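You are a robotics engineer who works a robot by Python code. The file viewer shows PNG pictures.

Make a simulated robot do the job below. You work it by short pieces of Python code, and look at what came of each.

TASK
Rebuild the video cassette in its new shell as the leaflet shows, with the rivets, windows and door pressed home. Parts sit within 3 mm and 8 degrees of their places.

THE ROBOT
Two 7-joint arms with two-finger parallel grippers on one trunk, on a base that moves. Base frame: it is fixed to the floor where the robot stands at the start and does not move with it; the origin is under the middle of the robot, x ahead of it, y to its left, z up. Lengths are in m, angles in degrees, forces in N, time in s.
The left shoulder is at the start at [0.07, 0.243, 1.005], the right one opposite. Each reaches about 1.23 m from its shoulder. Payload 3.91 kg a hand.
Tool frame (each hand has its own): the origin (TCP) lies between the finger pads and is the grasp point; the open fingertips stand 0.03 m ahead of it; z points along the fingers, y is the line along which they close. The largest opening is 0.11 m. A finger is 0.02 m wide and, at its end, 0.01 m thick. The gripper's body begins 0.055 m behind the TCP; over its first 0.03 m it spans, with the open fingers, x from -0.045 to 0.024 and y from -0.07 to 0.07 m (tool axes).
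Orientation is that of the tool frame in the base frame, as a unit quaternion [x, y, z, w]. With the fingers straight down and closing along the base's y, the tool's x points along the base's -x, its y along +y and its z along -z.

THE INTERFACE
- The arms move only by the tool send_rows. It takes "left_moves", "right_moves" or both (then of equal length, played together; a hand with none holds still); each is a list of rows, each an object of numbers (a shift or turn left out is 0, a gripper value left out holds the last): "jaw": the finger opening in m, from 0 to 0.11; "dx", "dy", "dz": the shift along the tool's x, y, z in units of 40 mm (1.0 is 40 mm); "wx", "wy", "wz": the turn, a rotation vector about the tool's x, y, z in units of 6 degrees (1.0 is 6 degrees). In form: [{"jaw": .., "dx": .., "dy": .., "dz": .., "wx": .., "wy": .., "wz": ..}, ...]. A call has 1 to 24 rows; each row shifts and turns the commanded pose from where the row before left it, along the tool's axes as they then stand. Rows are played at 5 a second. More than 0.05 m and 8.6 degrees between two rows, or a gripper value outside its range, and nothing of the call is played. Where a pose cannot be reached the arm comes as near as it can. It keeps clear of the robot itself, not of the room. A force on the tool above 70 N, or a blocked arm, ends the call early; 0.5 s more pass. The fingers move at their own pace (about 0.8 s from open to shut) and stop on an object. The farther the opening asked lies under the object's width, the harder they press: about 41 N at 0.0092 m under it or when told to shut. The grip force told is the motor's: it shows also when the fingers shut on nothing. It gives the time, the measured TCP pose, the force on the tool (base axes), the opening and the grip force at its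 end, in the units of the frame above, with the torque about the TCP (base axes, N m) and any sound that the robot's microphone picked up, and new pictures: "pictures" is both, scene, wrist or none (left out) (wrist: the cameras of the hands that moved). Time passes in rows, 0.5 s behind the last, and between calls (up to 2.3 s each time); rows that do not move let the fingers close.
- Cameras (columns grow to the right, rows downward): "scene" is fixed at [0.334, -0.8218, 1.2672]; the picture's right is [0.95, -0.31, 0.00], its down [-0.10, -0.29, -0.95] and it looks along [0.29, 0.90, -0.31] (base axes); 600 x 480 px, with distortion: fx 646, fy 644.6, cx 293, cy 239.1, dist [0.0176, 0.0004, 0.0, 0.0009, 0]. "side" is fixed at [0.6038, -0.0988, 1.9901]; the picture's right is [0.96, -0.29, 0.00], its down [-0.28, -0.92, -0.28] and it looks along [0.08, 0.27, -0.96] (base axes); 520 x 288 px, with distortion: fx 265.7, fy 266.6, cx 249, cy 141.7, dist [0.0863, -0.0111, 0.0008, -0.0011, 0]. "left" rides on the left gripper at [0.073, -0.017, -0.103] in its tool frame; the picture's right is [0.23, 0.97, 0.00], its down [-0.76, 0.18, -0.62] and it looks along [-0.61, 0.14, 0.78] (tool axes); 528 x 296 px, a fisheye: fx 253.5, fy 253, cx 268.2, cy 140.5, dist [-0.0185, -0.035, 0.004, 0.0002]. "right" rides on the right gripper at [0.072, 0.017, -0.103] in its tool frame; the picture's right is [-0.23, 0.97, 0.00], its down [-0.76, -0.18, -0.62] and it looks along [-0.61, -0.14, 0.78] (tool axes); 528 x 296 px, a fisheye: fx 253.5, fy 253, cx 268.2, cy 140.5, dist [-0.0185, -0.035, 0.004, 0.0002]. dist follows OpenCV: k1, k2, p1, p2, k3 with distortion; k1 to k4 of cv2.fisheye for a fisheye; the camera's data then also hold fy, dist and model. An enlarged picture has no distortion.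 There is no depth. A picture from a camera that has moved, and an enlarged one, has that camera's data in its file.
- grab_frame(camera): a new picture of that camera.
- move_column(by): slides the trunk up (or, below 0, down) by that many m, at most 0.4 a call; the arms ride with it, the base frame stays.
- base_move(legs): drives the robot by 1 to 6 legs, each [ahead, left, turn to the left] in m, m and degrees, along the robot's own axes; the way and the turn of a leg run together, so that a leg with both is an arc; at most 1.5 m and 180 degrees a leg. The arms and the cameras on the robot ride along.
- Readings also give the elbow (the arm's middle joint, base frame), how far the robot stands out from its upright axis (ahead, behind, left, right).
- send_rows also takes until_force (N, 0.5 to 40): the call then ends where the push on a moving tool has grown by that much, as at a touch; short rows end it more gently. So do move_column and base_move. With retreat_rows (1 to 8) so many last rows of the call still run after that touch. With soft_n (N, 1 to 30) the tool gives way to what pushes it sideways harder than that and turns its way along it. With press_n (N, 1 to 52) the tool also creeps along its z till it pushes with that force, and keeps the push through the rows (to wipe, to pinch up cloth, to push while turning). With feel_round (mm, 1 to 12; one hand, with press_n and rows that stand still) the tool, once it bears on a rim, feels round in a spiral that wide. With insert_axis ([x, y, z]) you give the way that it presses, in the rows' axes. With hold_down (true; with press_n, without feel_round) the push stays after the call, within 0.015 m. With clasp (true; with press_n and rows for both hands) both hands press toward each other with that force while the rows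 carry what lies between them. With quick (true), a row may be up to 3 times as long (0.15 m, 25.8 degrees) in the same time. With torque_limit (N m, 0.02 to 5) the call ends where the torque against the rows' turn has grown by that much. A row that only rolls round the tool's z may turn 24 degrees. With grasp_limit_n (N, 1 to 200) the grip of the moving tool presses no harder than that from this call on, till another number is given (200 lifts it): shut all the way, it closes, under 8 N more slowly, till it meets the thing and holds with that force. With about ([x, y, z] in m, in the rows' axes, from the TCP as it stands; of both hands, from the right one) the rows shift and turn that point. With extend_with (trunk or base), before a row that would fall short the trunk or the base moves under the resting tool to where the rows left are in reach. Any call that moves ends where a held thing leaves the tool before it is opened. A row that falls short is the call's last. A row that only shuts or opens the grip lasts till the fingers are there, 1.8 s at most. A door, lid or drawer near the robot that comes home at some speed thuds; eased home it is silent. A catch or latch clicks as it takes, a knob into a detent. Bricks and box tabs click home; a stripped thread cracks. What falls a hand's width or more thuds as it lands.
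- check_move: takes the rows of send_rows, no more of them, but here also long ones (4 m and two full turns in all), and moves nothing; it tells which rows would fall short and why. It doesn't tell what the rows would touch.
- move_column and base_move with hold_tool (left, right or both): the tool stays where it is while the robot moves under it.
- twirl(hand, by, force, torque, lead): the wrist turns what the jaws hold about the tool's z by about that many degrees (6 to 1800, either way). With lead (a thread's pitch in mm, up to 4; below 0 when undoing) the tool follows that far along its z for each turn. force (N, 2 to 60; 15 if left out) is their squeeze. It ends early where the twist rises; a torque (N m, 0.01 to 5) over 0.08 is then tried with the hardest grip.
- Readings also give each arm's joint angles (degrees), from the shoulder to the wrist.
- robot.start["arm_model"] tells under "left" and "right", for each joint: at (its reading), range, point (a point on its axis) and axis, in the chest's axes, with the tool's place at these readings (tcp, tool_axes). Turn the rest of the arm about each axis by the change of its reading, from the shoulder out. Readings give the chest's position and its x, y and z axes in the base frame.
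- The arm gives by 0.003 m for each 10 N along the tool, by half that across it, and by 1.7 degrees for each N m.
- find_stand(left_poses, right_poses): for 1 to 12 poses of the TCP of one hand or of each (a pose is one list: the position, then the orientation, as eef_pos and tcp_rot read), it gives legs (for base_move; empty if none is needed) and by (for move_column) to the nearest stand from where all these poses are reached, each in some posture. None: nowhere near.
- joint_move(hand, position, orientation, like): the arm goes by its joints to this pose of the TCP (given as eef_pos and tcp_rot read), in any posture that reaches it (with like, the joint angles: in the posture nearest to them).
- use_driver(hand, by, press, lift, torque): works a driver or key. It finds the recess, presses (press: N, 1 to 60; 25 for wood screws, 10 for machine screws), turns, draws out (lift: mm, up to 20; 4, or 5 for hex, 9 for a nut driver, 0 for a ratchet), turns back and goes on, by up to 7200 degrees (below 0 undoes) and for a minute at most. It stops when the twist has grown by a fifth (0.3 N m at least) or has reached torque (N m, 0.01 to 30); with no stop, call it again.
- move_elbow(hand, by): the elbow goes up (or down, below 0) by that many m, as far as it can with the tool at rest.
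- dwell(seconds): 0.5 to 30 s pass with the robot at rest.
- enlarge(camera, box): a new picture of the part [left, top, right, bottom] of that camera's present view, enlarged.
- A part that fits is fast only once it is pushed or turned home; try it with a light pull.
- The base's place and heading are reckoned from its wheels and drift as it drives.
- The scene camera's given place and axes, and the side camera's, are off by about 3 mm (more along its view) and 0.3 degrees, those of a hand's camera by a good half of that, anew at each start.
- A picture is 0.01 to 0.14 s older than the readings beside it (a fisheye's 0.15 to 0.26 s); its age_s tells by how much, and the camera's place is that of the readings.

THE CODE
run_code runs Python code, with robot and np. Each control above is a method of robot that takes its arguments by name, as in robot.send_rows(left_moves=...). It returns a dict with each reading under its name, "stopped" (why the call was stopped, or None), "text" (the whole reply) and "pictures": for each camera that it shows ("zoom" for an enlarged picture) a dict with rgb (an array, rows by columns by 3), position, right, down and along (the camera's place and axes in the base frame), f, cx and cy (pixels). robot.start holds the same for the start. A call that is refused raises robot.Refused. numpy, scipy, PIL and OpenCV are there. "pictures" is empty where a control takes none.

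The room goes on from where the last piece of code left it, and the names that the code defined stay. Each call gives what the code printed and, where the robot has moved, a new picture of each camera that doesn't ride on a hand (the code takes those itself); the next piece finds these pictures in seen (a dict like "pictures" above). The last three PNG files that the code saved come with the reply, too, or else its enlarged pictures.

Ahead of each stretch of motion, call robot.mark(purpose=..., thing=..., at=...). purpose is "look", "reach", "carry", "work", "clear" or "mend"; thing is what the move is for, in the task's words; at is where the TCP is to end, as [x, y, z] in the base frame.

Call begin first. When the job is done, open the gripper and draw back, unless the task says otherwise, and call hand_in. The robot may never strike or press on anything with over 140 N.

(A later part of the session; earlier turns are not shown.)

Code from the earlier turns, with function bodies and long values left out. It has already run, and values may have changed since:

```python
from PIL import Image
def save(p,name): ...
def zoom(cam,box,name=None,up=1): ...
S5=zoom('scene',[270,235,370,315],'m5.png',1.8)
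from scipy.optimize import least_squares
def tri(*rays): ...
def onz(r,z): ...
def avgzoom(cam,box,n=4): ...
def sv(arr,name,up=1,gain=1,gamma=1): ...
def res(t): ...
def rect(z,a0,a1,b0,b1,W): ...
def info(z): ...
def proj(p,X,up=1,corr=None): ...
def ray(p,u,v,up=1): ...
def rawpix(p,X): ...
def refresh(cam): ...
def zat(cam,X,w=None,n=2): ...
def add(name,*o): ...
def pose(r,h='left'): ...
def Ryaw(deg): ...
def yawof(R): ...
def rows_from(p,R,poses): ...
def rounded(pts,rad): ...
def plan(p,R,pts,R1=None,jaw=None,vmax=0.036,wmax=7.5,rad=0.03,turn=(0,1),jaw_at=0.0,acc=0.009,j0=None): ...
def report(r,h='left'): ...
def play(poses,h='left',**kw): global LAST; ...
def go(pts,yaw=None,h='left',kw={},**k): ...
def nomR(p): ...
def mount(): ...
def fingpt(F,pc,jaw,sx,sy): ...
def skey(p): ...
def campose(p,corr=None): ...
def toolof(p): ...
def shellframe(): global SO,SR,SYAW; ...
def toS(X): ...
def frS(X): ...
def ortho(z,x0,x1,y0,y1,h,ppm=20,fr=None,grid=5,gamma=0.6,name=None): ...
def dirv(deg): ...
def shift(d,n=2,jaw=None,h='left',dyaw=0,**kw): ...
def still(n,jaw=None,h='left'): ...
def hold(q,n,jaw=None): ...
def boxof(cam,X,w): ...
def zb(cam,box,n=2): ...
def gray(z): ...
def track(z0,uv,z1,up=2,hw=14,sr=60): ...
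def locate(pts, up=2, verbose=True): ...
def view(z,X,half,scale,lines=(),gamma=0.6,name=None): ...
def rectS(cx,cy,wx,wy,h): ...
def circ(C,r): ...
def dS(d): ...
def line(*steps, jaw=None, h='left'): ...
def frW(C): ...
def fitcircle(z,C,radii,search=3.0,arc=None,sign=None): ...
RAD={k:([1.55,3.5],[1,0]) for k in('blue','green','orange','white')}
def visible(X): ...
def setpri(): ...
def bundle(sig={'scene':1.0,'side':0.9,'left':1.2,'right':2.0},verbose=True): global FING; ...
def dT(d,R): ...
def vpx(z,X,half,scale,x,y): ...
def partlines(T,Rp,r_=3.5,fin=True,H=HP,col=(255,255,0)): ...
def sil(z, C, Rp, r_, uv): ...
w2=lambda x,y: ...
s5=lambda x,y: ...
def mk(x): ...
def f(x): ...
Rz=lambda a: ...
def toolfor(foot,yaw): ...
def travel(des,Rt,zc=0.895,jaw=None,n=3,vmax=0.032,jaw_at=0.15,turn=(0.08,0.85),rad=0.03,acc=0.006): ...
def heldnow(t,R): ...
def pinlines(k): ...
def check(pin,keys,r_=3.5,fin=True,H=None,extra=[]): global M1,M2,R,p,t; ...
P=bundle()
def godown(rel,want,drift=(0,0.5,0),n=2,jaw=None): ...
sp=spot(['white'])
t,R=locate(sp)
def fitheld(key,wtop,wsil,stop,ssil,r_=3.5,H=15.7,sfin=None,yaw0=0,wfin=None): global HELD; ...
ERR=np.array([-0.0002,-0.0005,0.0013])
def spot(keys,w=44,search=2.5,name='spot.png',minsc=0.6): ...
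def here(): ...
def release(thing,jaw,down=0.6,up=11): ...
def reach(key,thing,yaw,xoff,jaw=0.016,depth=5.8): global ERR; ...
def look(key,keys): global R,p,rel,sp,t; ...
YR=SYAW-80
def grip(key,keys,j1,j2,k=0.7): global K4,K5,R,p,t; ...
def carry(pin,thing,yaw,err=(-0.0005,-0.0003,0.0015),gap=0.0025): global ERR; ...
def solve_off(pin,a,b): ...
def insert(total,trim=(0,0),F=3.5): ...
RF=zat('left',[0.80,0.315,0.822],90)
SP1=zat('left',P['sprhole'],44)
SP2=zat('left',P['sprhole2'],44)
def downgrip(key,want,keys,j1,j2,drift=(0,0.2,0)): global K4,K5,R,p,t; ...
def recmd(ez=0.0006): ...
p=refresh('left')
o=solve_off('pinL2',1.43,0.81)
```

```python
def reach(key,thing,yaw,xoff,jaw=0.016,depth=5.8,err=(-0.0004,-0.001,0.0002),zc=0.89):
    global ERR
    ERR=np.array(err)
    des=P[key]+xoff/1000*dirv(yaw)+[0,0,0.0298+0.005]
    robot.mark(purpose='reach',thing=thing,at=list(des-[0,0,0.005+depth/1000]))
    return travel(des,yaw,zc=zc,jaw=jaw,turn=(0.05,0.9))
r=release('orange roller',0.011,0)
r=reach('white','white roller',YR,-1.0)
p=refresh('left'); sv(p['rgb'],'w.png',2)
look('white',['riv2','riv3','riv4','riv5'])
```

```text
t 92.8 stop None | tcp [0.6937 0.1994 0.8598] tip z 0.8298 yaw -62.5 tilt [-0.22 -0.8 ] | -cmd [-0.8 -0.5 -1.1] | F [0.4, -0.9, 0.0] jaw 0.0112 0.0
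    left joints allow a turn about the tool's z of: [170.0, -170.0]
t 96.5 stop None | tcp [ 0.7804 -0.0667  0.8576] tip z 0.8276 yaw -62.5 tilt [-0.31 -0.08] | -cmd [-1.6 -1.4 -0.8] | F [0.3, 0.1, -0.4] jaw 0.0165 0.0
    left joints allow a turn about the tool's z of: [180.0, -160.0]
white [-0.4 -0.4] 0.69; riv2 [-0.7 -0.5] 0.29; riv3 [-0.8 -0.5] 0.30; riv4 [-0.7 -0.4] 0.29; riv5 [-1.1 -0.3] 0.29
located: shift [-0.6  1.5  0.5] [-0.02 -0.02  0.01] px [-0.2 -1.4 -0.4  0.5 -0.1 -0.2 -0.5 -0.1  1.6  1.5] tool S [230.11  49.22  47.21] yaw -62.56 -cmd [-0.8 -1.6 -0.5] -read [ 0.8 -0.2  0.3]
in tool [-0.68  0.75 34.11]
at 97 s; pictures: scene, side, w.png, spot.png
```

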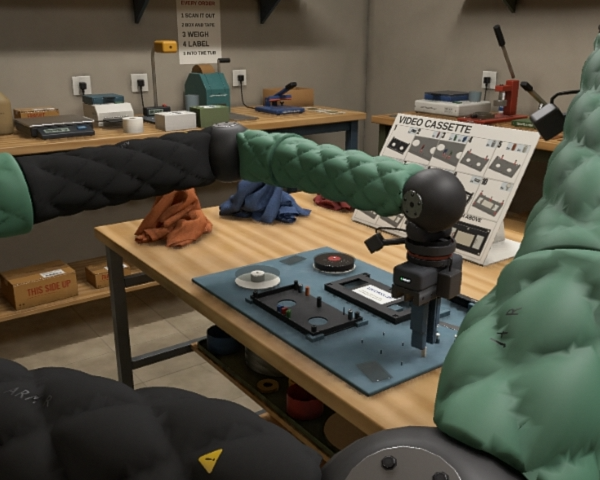

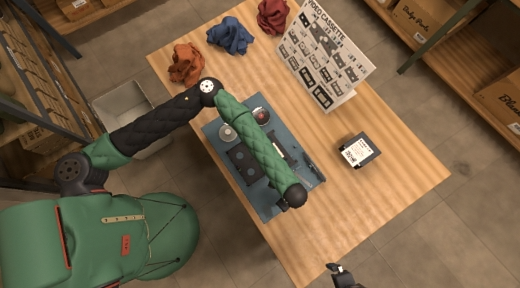

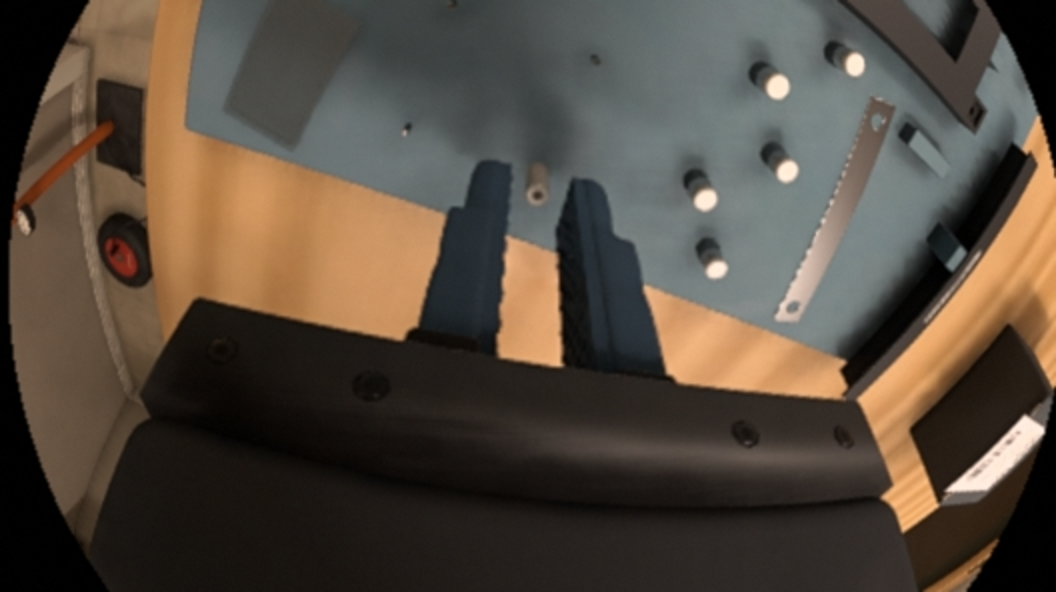

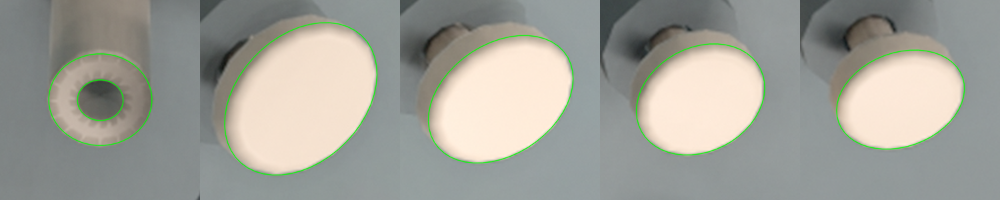

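```python
for k,o in zip(['white','riv2','riv3','riv4','riv5'],sp): add(k,(o[0],o[2],o[3],2))
SP3=zat('left',P['sprhole'],40); SP4=zat('left',P['sprhole2'],40); DR1=zat('left',[0.966,-0.04,0.82],40)
Image.fromarray(np.hstack([(np.clip(z['rgb']/255,0,1)**0.7*255).astype(np.uint8) for z in(SP3,SP4,DR1)])).save('sp.png')
downgrip('white',(-1,0,23.3),['riv2','riv3','riv4'],0.0105,0.0039,drift=(0.3,0.2,0))
```

```text
t 99.1 stop None | tcp [ 0.7806 -0.0667  0.8491] tip z 0.8191 yaw -62.4 tilt [-0.1   0.06] | -cmd [-1.7 -1.9  1.5] | F [0.0, 0.3, 0.4] jaw 0.0059 8.4
    left joints allow a turn about the tool's z of: [180.0, -160.0]
riv2 [ 0.4 -0.8] 0.32; riv3 [ 0.6 -1. ] 0.32; riv4 [ 0.5 -1.1] 0.31
located: shift [-1.3  1.2  0.4] [-0.    0.03  0.11] px [-0.1  0.7  0.2 -0.3  0.1 -0.7] tool S [229.3   49.74  37.22] yaw -62.51 -cmd [-0.8 -1.1  0.3] -read [ 0.9  0.8 -1.2]
at 99 s; pictures: scene, side, sp.png, k4.png, k5.png
```

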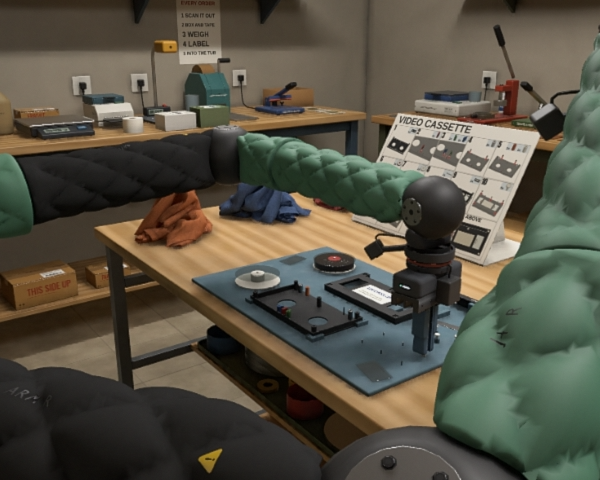

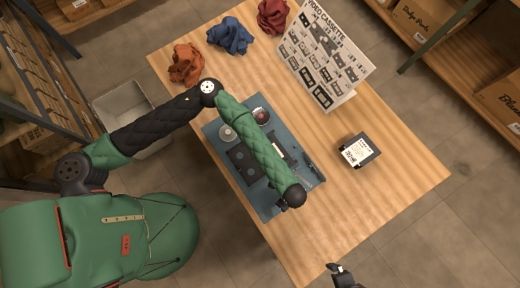

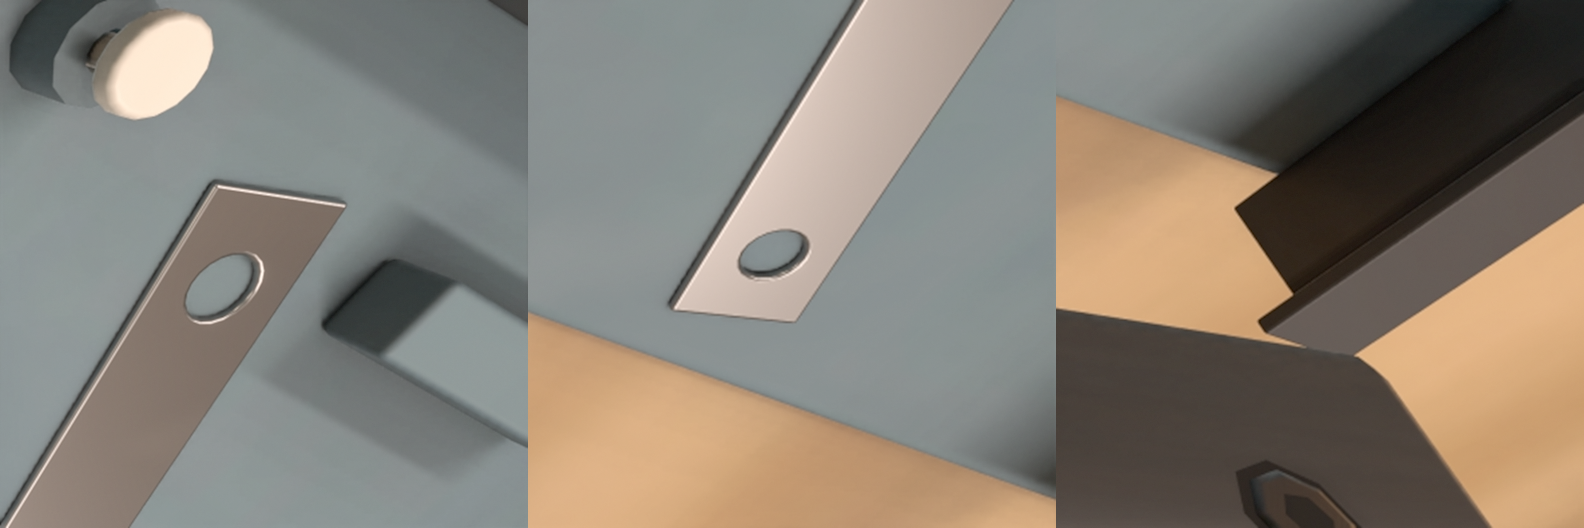

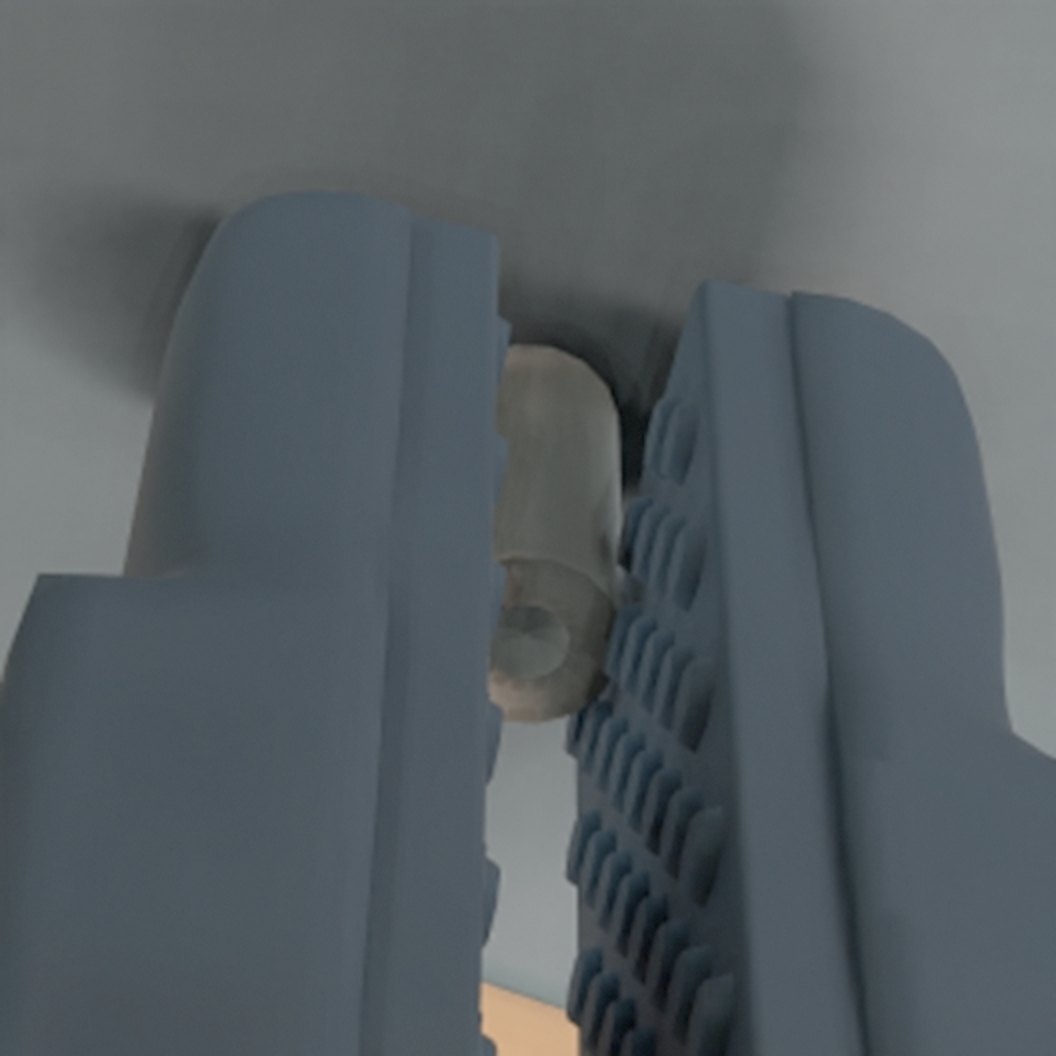

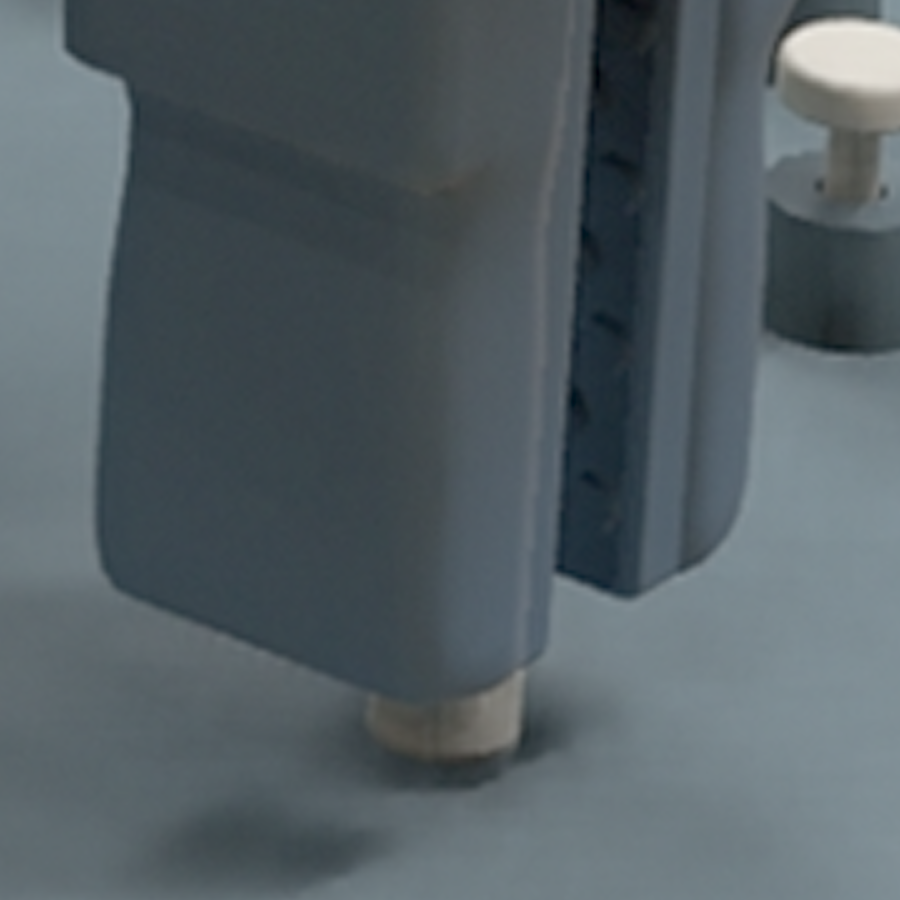

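```python
fitheld('white',(527,641),[(530,344),(575,355),(610,392)],None,[(365,722),(519,728),(440,759),(390,748)],r_=3.5,yaw0=yawof(R))
r=carry('pinR2','white roller',YR,err=(-0.0008,-0.0003,0.0008),gap=0.0024)
p=refresh('left'); sv(p['rgb'],'w.png',2)
off=check('pinR2',['post_nr','post_m'],3.5,False)
```

```text
[  0.5609  -1.021    0.9217   1.7892   1.491  -62.4847] [-0.  -0.2  0.2  0.3 -0.3  0.4  1.1 -0.6  0.3  0.6  0.5  0.   1.3]
top in tool [-2.575   0.0349 23.1938] foot [-1.9909 -0.0846 38.8824] fin rel 0.0238448975780301
t 102.4 stop None | tcp [0.7219 0.1028 0.8654] tip z 0.8354 yaw -62.6 tilt [ 1.31 -1.6 ] | -cmd [-1.1 -2.3  0.4] | F [0.0, 0.6, 1.0] jaw 0.0059 7.6
    left joints allow a turn about the tool's z of: [170.0, -160.0]
post_nr [ 1. -1.] 0.96; post_m [ 1.  -1.4] 0.78
located: shift [-1.5  2.5  0.1] [0.03 0.05 0.04] px [-0.1  0.4  0.1 -0.6] tool S [49.69 42.99 55.09] yaw -62.54 -cmd [-1.7 -1.7  0.9] -read [-0.6  0.6  0.4]
foot - pin [ 0.94 -1.3   2.44] axis [ 0.1 -0.1] fin -79.9
at 102 s; pictures: scene, side, w.png, spot.png, v.png
```

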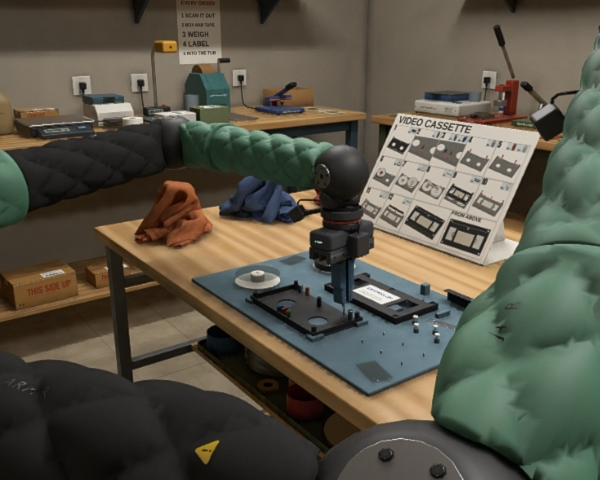

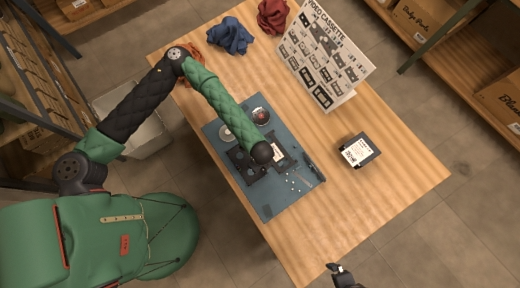

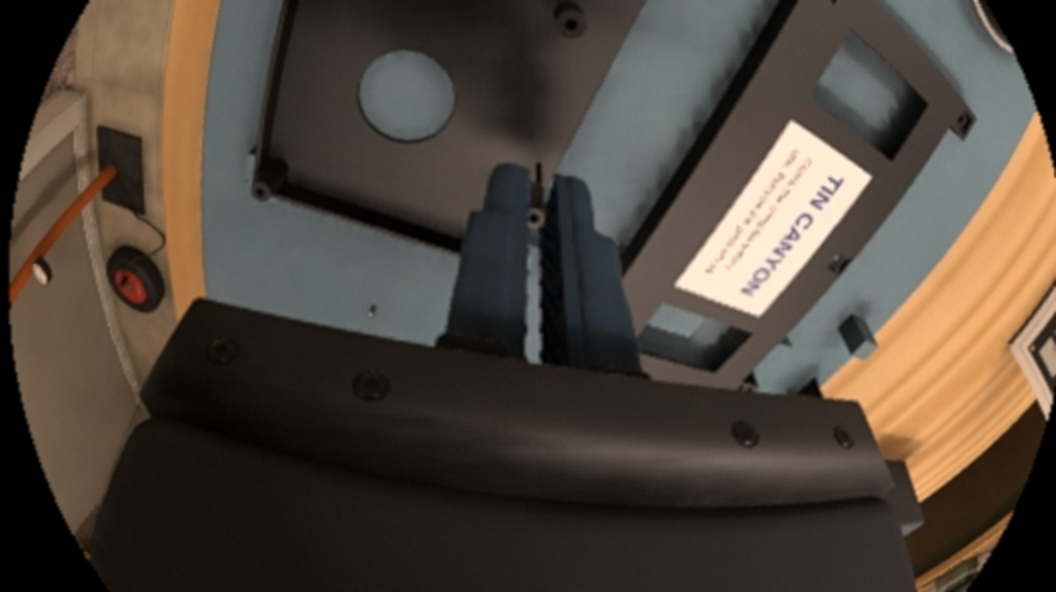

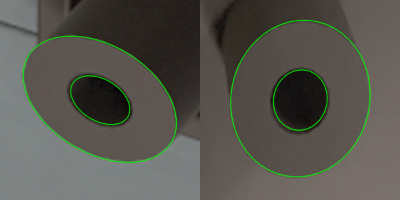

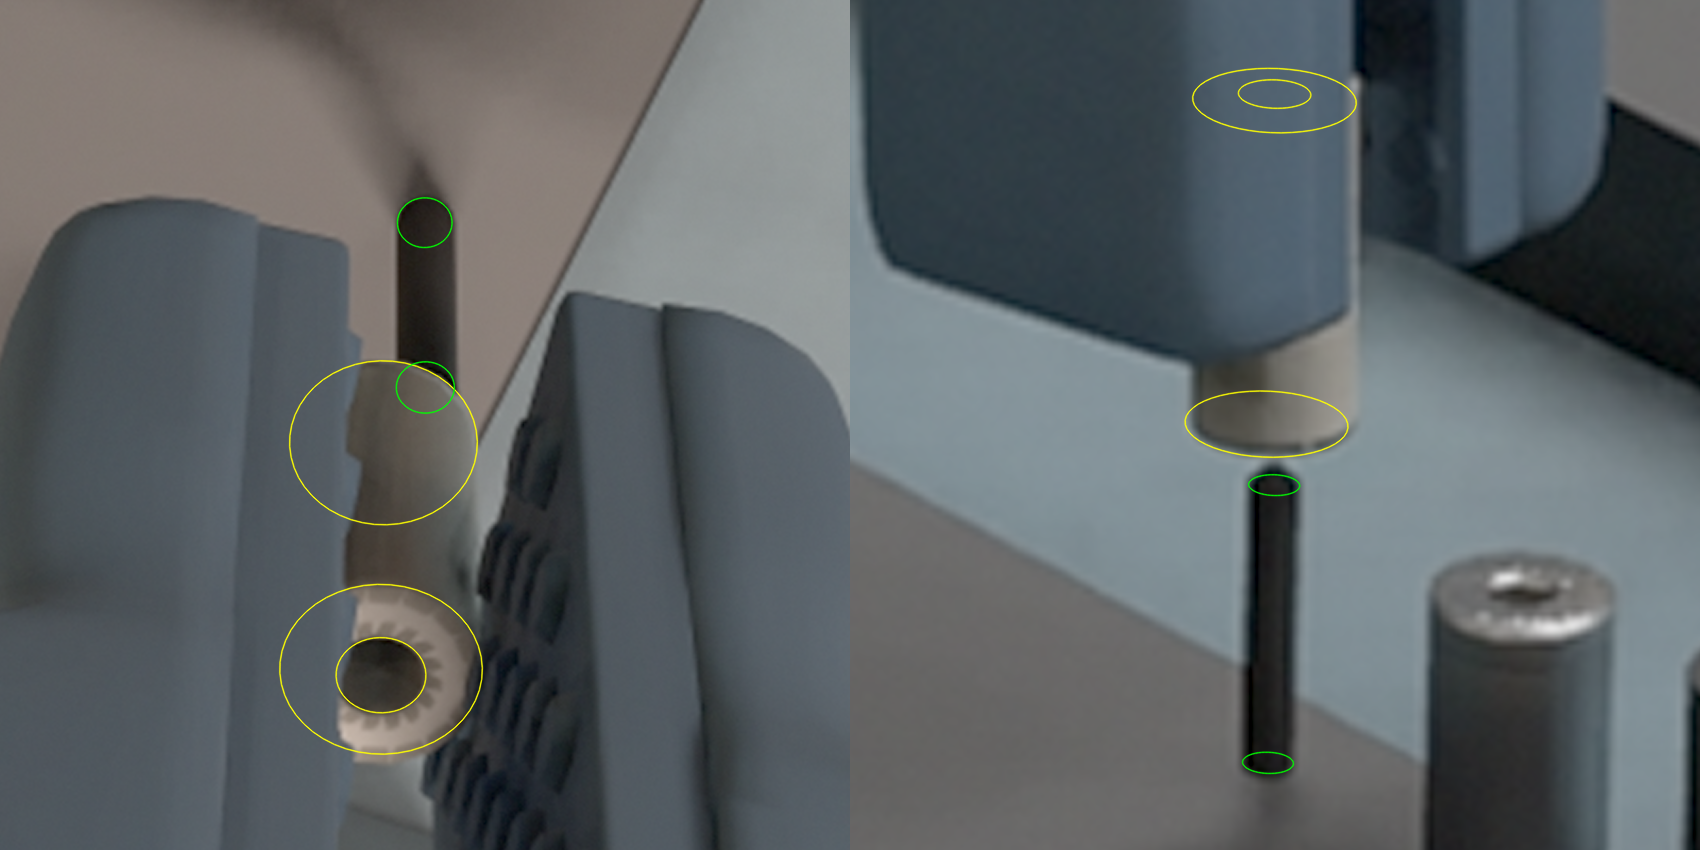

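```python
o=solve_off('pinR2',-1.68,0.0)
r=play(line((-o*0.75+[0,0,-1.2],2),([0,0,0],2)))
off=check('pinR2',['post_nr','post_m'],3.5,False)
```

```text
offset world [-0.72 -1.73] shell [ 1.43 -1.21  0.  ]
t 103.6 stop None | tcp [0.7225 0.1035 0.8644] tip z 0.8344 yaw -62.6 tilt [ 1.41 -1.66] | -cmd [-1.  -2.9  0.6] | F [0.2, -1.3, 0.7] jaw 0.0059 9.1
    left joints allow a turn about the tool's z of: [170.0, -160.0]
post_nr [ 1.4 -1.2] 0.96; post_m [ 1.3 -1.6] 0.77
located: shift [-2.7  1.7  0.6] [-0.05 -0.    0.02] px [-0.2  0.4  0.2 -0.6] tool S [48.6  44.39 53.9 ] yaw -62.57 -cmd [-1.2 -1.5  0.9] -read [-0.2  1.4  0.2]
foot - pin [-0.14  0.1   1.25] axis [ 0.1 -0.1] fin -80.0
at 104 s; pictures: scene, side, spot.png, v.png
```

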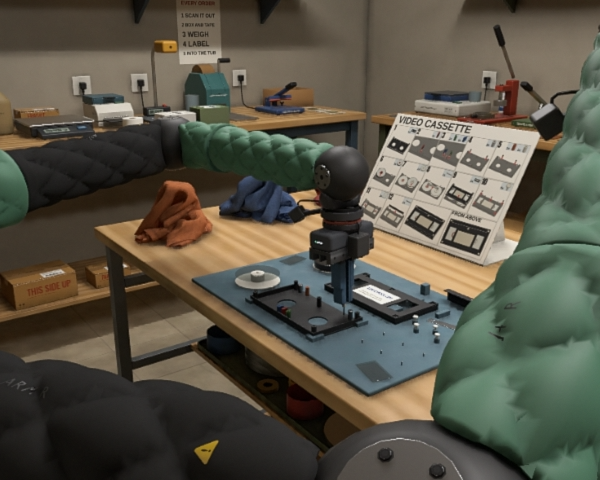

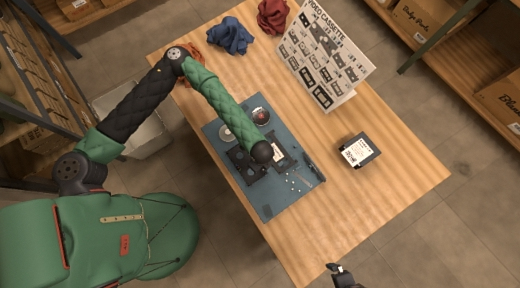

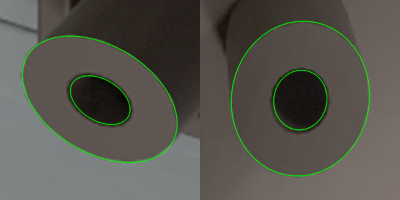

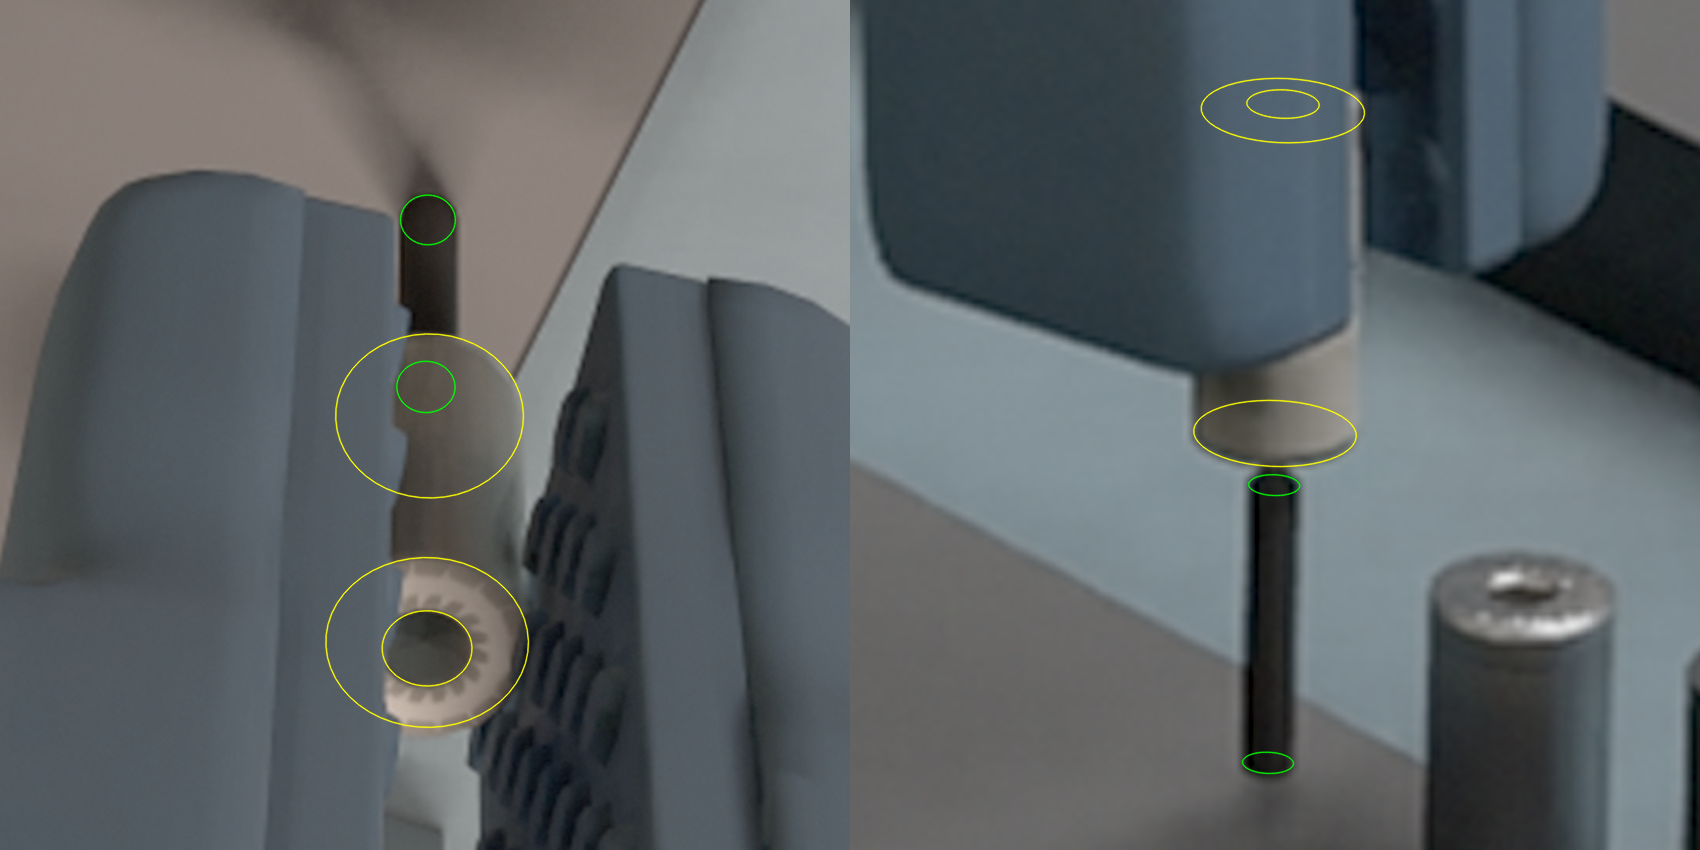

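```python
r=insert(14.8,(0,0),F=4.5)
off=check('pinR2',['post_nr','post_m'],3.5,False)
refresh('side')
E_s=zat('scene',[0.62,0.30,0.82],n=3); sv(E_s['rgb'],'es.png',2,gamma=0.8)
E_t=zat('side',[0.70,0.32,0.82],n=3); sv(E_t['rgb'],'et.png',2,gamma=0.8)
```

```text
t 106.4 stop None | tcp [0.723  0.1053 0.849 ] tip z 0.8190 yaw -62.6 tilt [ 1.41 -1.66] | -cmd [-0.5 -1.1  0. ] | F [-0.7, -0.2, -0.7] jaw 0.0059 8.1
    left joints allow a turn about the tool's z of: [170.0, -160.0]
post_nr [1.1 1. ] 0.99; post_m [0.1 0.2] 0.69
located: shift [-0.8  0.2  0.7] [-0.02  0.   -0.21] px [-1.2 -1.   0.7  0.9] tool S [48.67 44.88 39.83] yaw -62.77 -cmd [-0.7 -1.4  1.6] -read [-0.2 -0.4  1.5]
foot - pin [ -0.03   0.62 -12.81] axis [ 0.  -0.1] fin -80.2
at 106 s; pictures: scene, side, v.png, es.png, et.png
```

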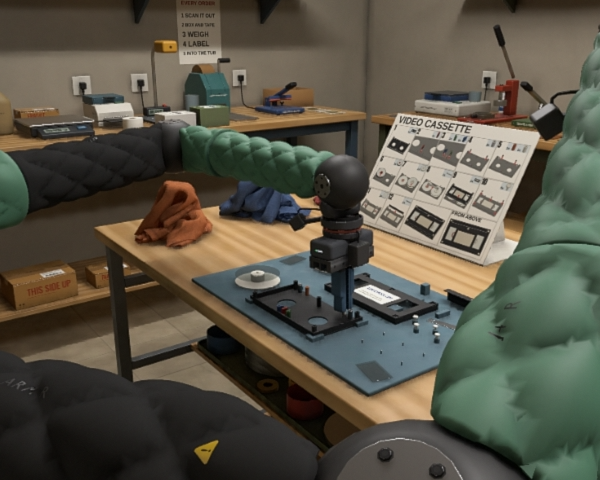

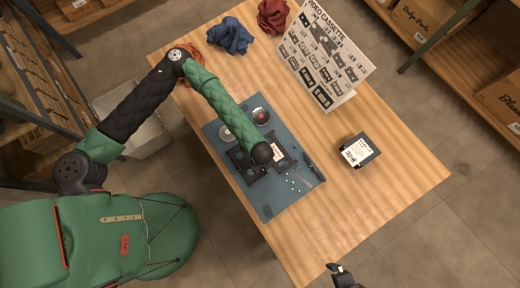

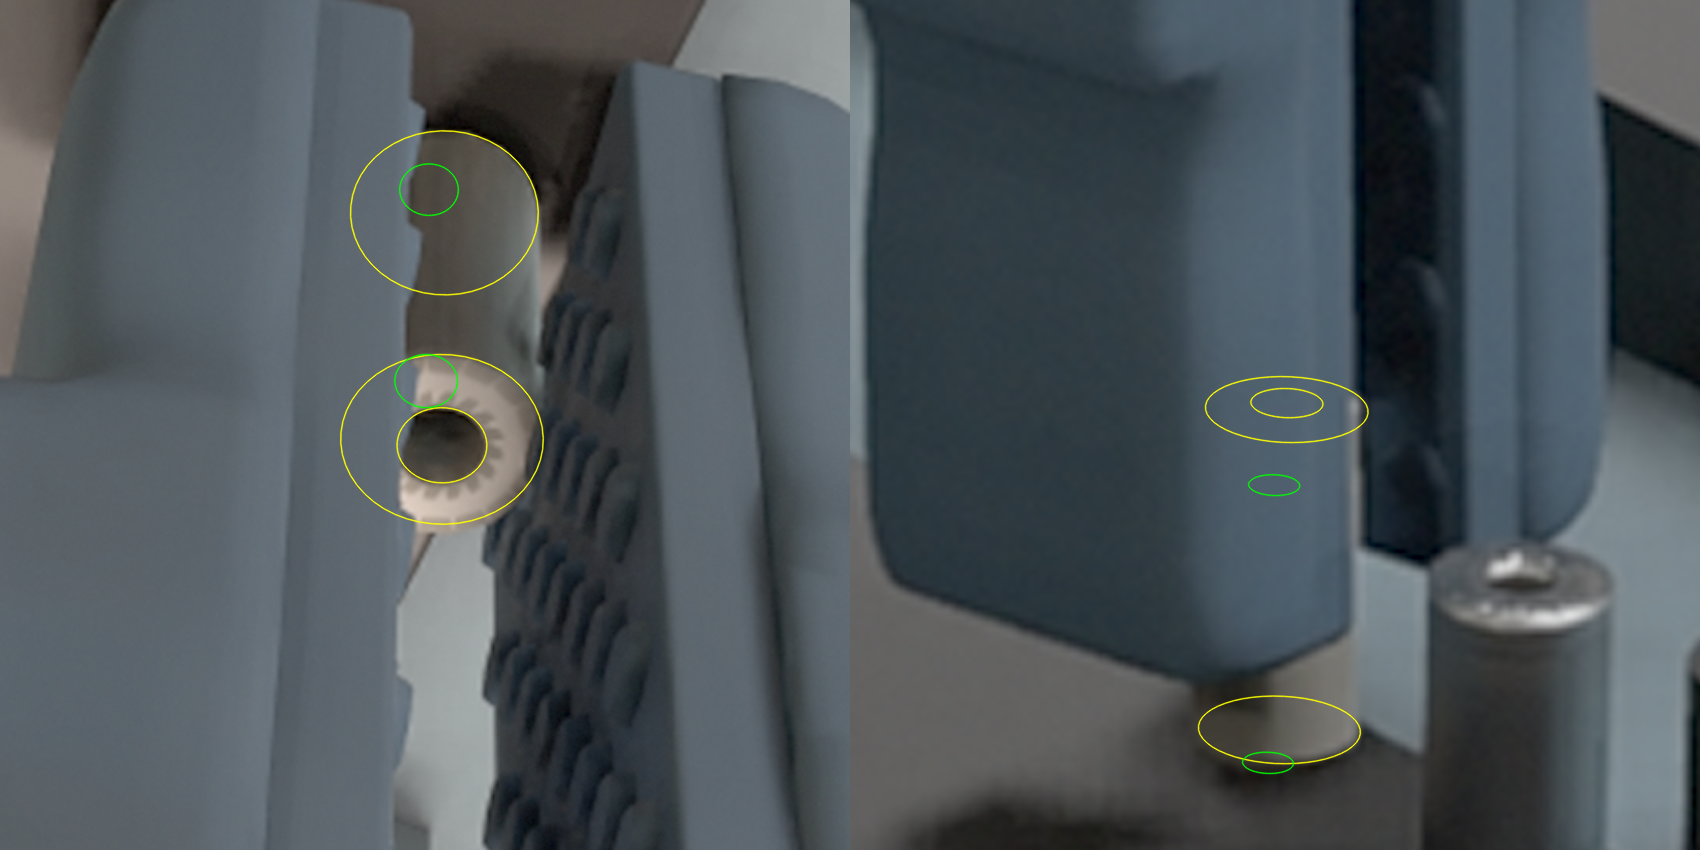

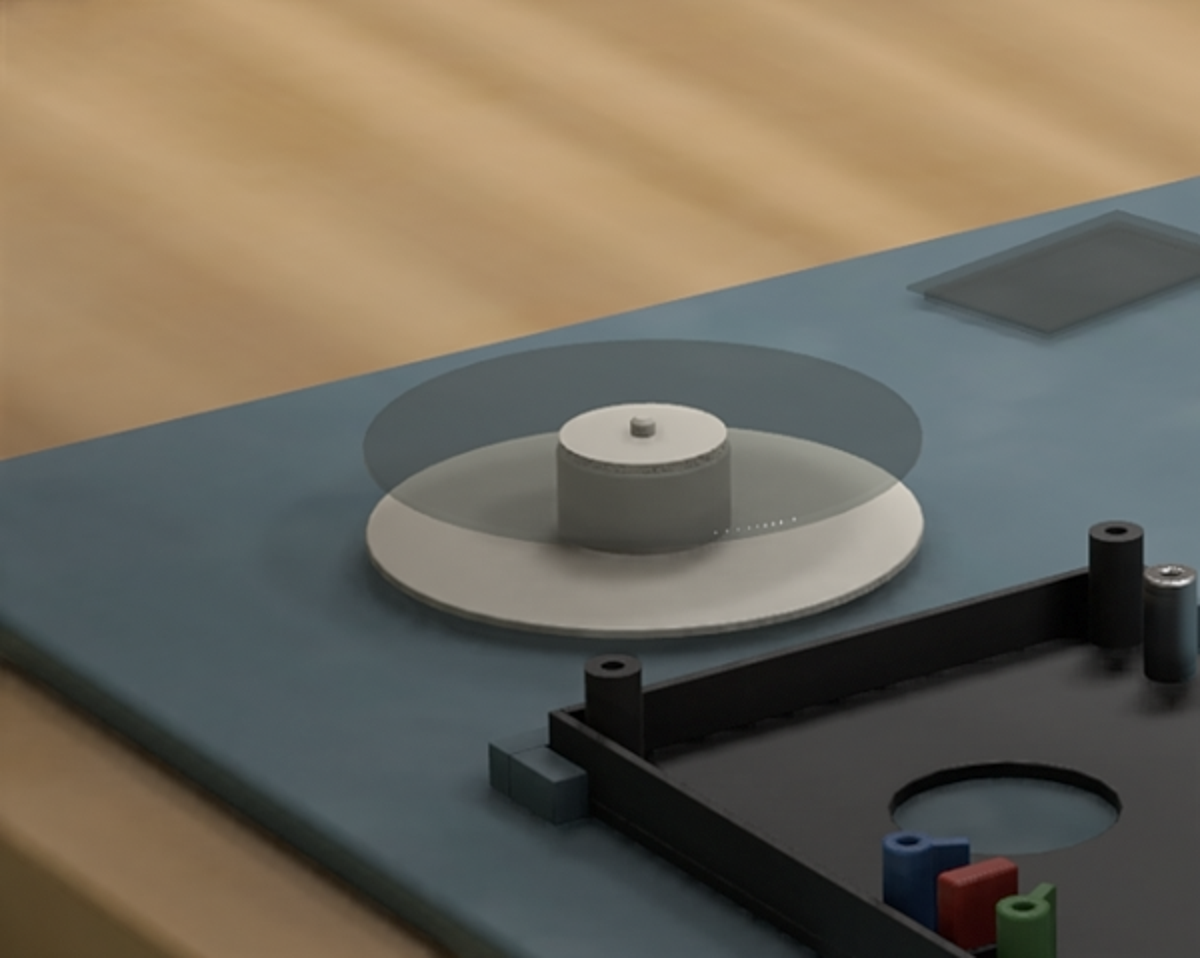

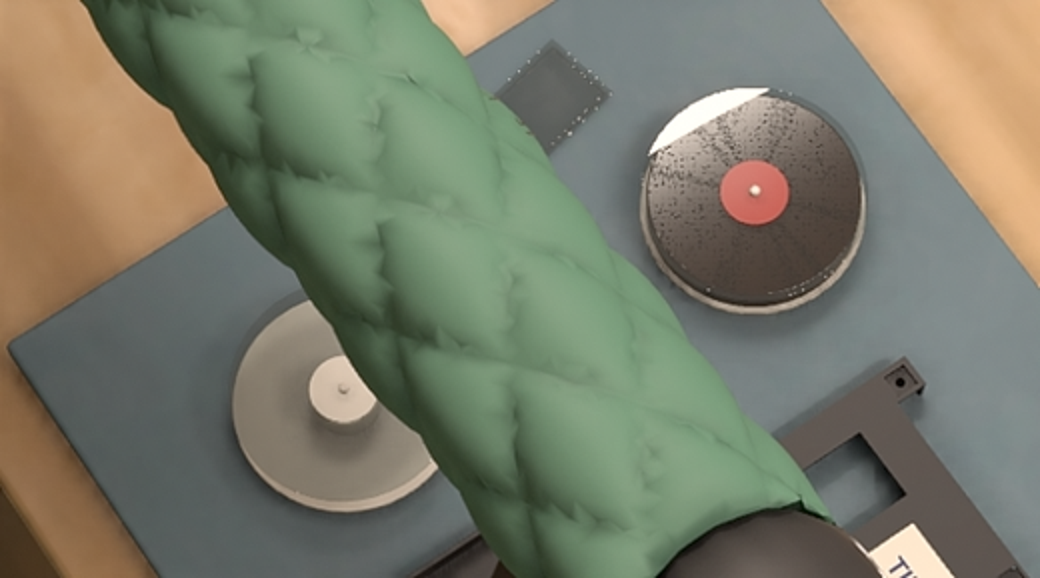

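```python
pe,e=tri(ray(E_s,643,420,2),ray(E_t,343,388,2)); print('empty pip',pe,e,toS(pe))
pf,e=tri(ray(S5,694,239,1.8),ray(E_t,755,190,2),ray(RF,497,529,2)); print('full pip',pf,e,toS(pf))
def fitring(z,pts,up,C):
    def f(x): return [sil(z,np.array([x[0],x[1],x[2]]),np.eye(3),x[3],((u+.5)/up-.5,(v+.5)/up-.5)) for u,v in pts]+[(x[0]-C[0])*3e3,(x[1]-C[1])*3e3]
    s=least_squares(f,[C[0],C[1],C[2]-0.005,40],x_scale=[1e-3,1e-3,1e-3,1]); return s.x,s.fun.round(1)
print('E top',fitring(E_s,[(362,447),(923,436),(640,339),(650,553)],2,pe))
print('E low (under edge)',fitring(E_s,[(366,538),(924,526),(640,638)],2,pe))
print('E hubcap',fitring(E_s,[(559,435),(728,433),(643,403),(643,464)],2,pe))
print('F top',fitring(RF,[(946,250),(790,138),(280,776),(108,650),(800,526)],2,pf))
print('F tape',fitring(RF,[(900,285),(740,165),(280,757),(127,630)],2,pf))
print('F low',fitring(RF,[(630,120),(48,590),(300,243)],2,pf))
print('F cap',fitring(RF,[(611,462),(560,425),(363,575),(415,612)],2,pf))
for k,z,uv in(('sprhole',SP1,(240,282)),('sprhole2',SP2,(238,249)),('sprhole',SP3,(224,288)),('sprhole2',SP4,(246,254))):
    X,uv2,sc=fitcircle(z,onz(ray(z,*uv),P['sprhole'][2]),[3.1],0.6); add(k,(z,*uv2,2))
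P=bundle(); print(P['sprhole'],P['sprhole2'],np.linalg.norm(P['sprhole']-P['sprhole2']))
```

```text
empty pip [0.6255 0.2982 0.8294] [np.float64(0.2347922150688225), np.float64(0.2347922150686823)] [-164.8115    9.8471   18.6553]
full pip [0.7959 0.3293 0.8287] [np.float64(0.5567464629504415), np.float64(0.28181590976136406), np.float64(0.6507252055113484)] [-143.5087  181.701    17.9327]
E top (array([ 0.6256,  0.2981,  0.8255, 43.6979]), array([-1.2, -0.9,  3.2,  2.7,  0.3, -0.1]))
E low (under edge) (array([ 0.6256,  0.2981,  0.8108, 43.2648]), array([-0.2,  0.2, -0. ,  0.5, -0.1]))
E hubcap (array([ 0.6257,  0.2981,  0.8272, 13.0752]), array([-0.3,  0.2,  0.2,  0.1,  0.6, -0.1]))
F top (array([ 0.7959,  0.3291,  0.8253, 43.5467]), array([ 0.4, -0.7, -0.9,  0.9,  0.2,  0.2, -0.5]))
F tape (array([ 0.7958,  0.3293,  0.8241, 40.6909]), array([ 0.4, -0.4, -0.6,  0.5, -0. ,  0.1]))
F low (array([ 0.7959,  0.3291,  0.8103, 43.5658]), array([-0.1,  0.4, -0.3,  0.2, -0.6]))
F cap (array([ 0.7959,  0.3292,  0.826 , 13.1704]), array([-0. , -0.1,  0.1,  0. ,  0.1, -0.2]))
scene [ 2.0031 -2.0743 -4.8724] [ 0.004  -0.1575  0.1851]
side [ 1.0321  0.1366 -0.7106] [0.0513 0.1035 0.06  ]
left [ 1.9137 -1.0648  3.2032] [-0.1247 -0.05    0.0003]
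right [-0.2114  0.7264  0.8547] [-0.0528 -0.0458  0.0148]
stops [[0.0, 0.0, 0.0], [-0.0, -0.2, -0.1], [-0.5, 0.6, -0.0], [0.2, -0.1, -0.8], [-0.5, 0.3, 0.3], [-0.4, -0.3, 0.1], [0.3, -0.1, 0.2], [0.4, 0.4, 0.1], [0.2, -0.4, -0.1], [0.1, -0.1, -0.0]]
FING [ 0.1721 -0.1262 29.8212  9.6741  0.8193] shell [0.6654 0.138  0.8106] 17.410221666599043
  off post_fr right [ 1.4 -0.9]
  off top_fl scene [-0.8  0.3]
  off fing scene [0.6 0.6]
  off fing scene [0.7 0.4]
[0.8567 0.0356 0.8086] [ 0.9057 -0.0395  0.8086] 0.08972834369197748
at 106 s; pictures: none, as the robot has not moved
```

```python
P['reelF']=np.array([0.7959,0.3292,0.826]); P['reelE']=np.array([0.6256,0.2981,0.8265]); RAD['reelF']=([13.1],[0]); RAD['reelE']=([13.1],[0])
r=release('white roller',0.011,0.7)
ERR=np.array([-0.0008,-0.001,0.001])
des=P['reelF']+[0,0,0.0298+0.006]
robot.mark(purpose='reach',thing='full reel',at=list(des-[0,0,0.011]))
r=travel(des,SYAW,zc=0.895,jaw=0.102,jaw_at=0.2,turn=(0.08,0.9))
p,t,R=here(); sv(p['rgb'],'w.png',2)
K1=zat('left',P['reelF'],70); sv(K1['rgb'],'k1.png',2,gamma=0.7)
K3=zat('scene',frS([55,20,12]),120); sv(K3['rgb'],'k3.png',2,gamma=0.7)
```

```text
t 108.0 stop None | tcp [0.7225 0.1043 0.8596] tip z 0.8296 yaw -62.6 tilt [ 1.41 -1.66] | -cmd [-1.  -2.1  0.3] | F [-0.6, -0.3, -1.0] jaw 0.0112 0.2
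    left joints allow a turn about the tool's z of: [170.0, -160.0]
t 112.5 stop None | tcp [0.7947 0.3292 0.8622] tip z 0.8322 yaw 17.2 tilt [ 0.03 -0.23] | -cmd [-2.  -1.   1.4] | F [-0.3, -0.3, -0.6] jaw 0.1019 0.0
    left joints allow a turn about the tool's z of: [230.0, -110.0]
at 113 s; pictures: scene, side, w.png, k1.png, k3.png
```

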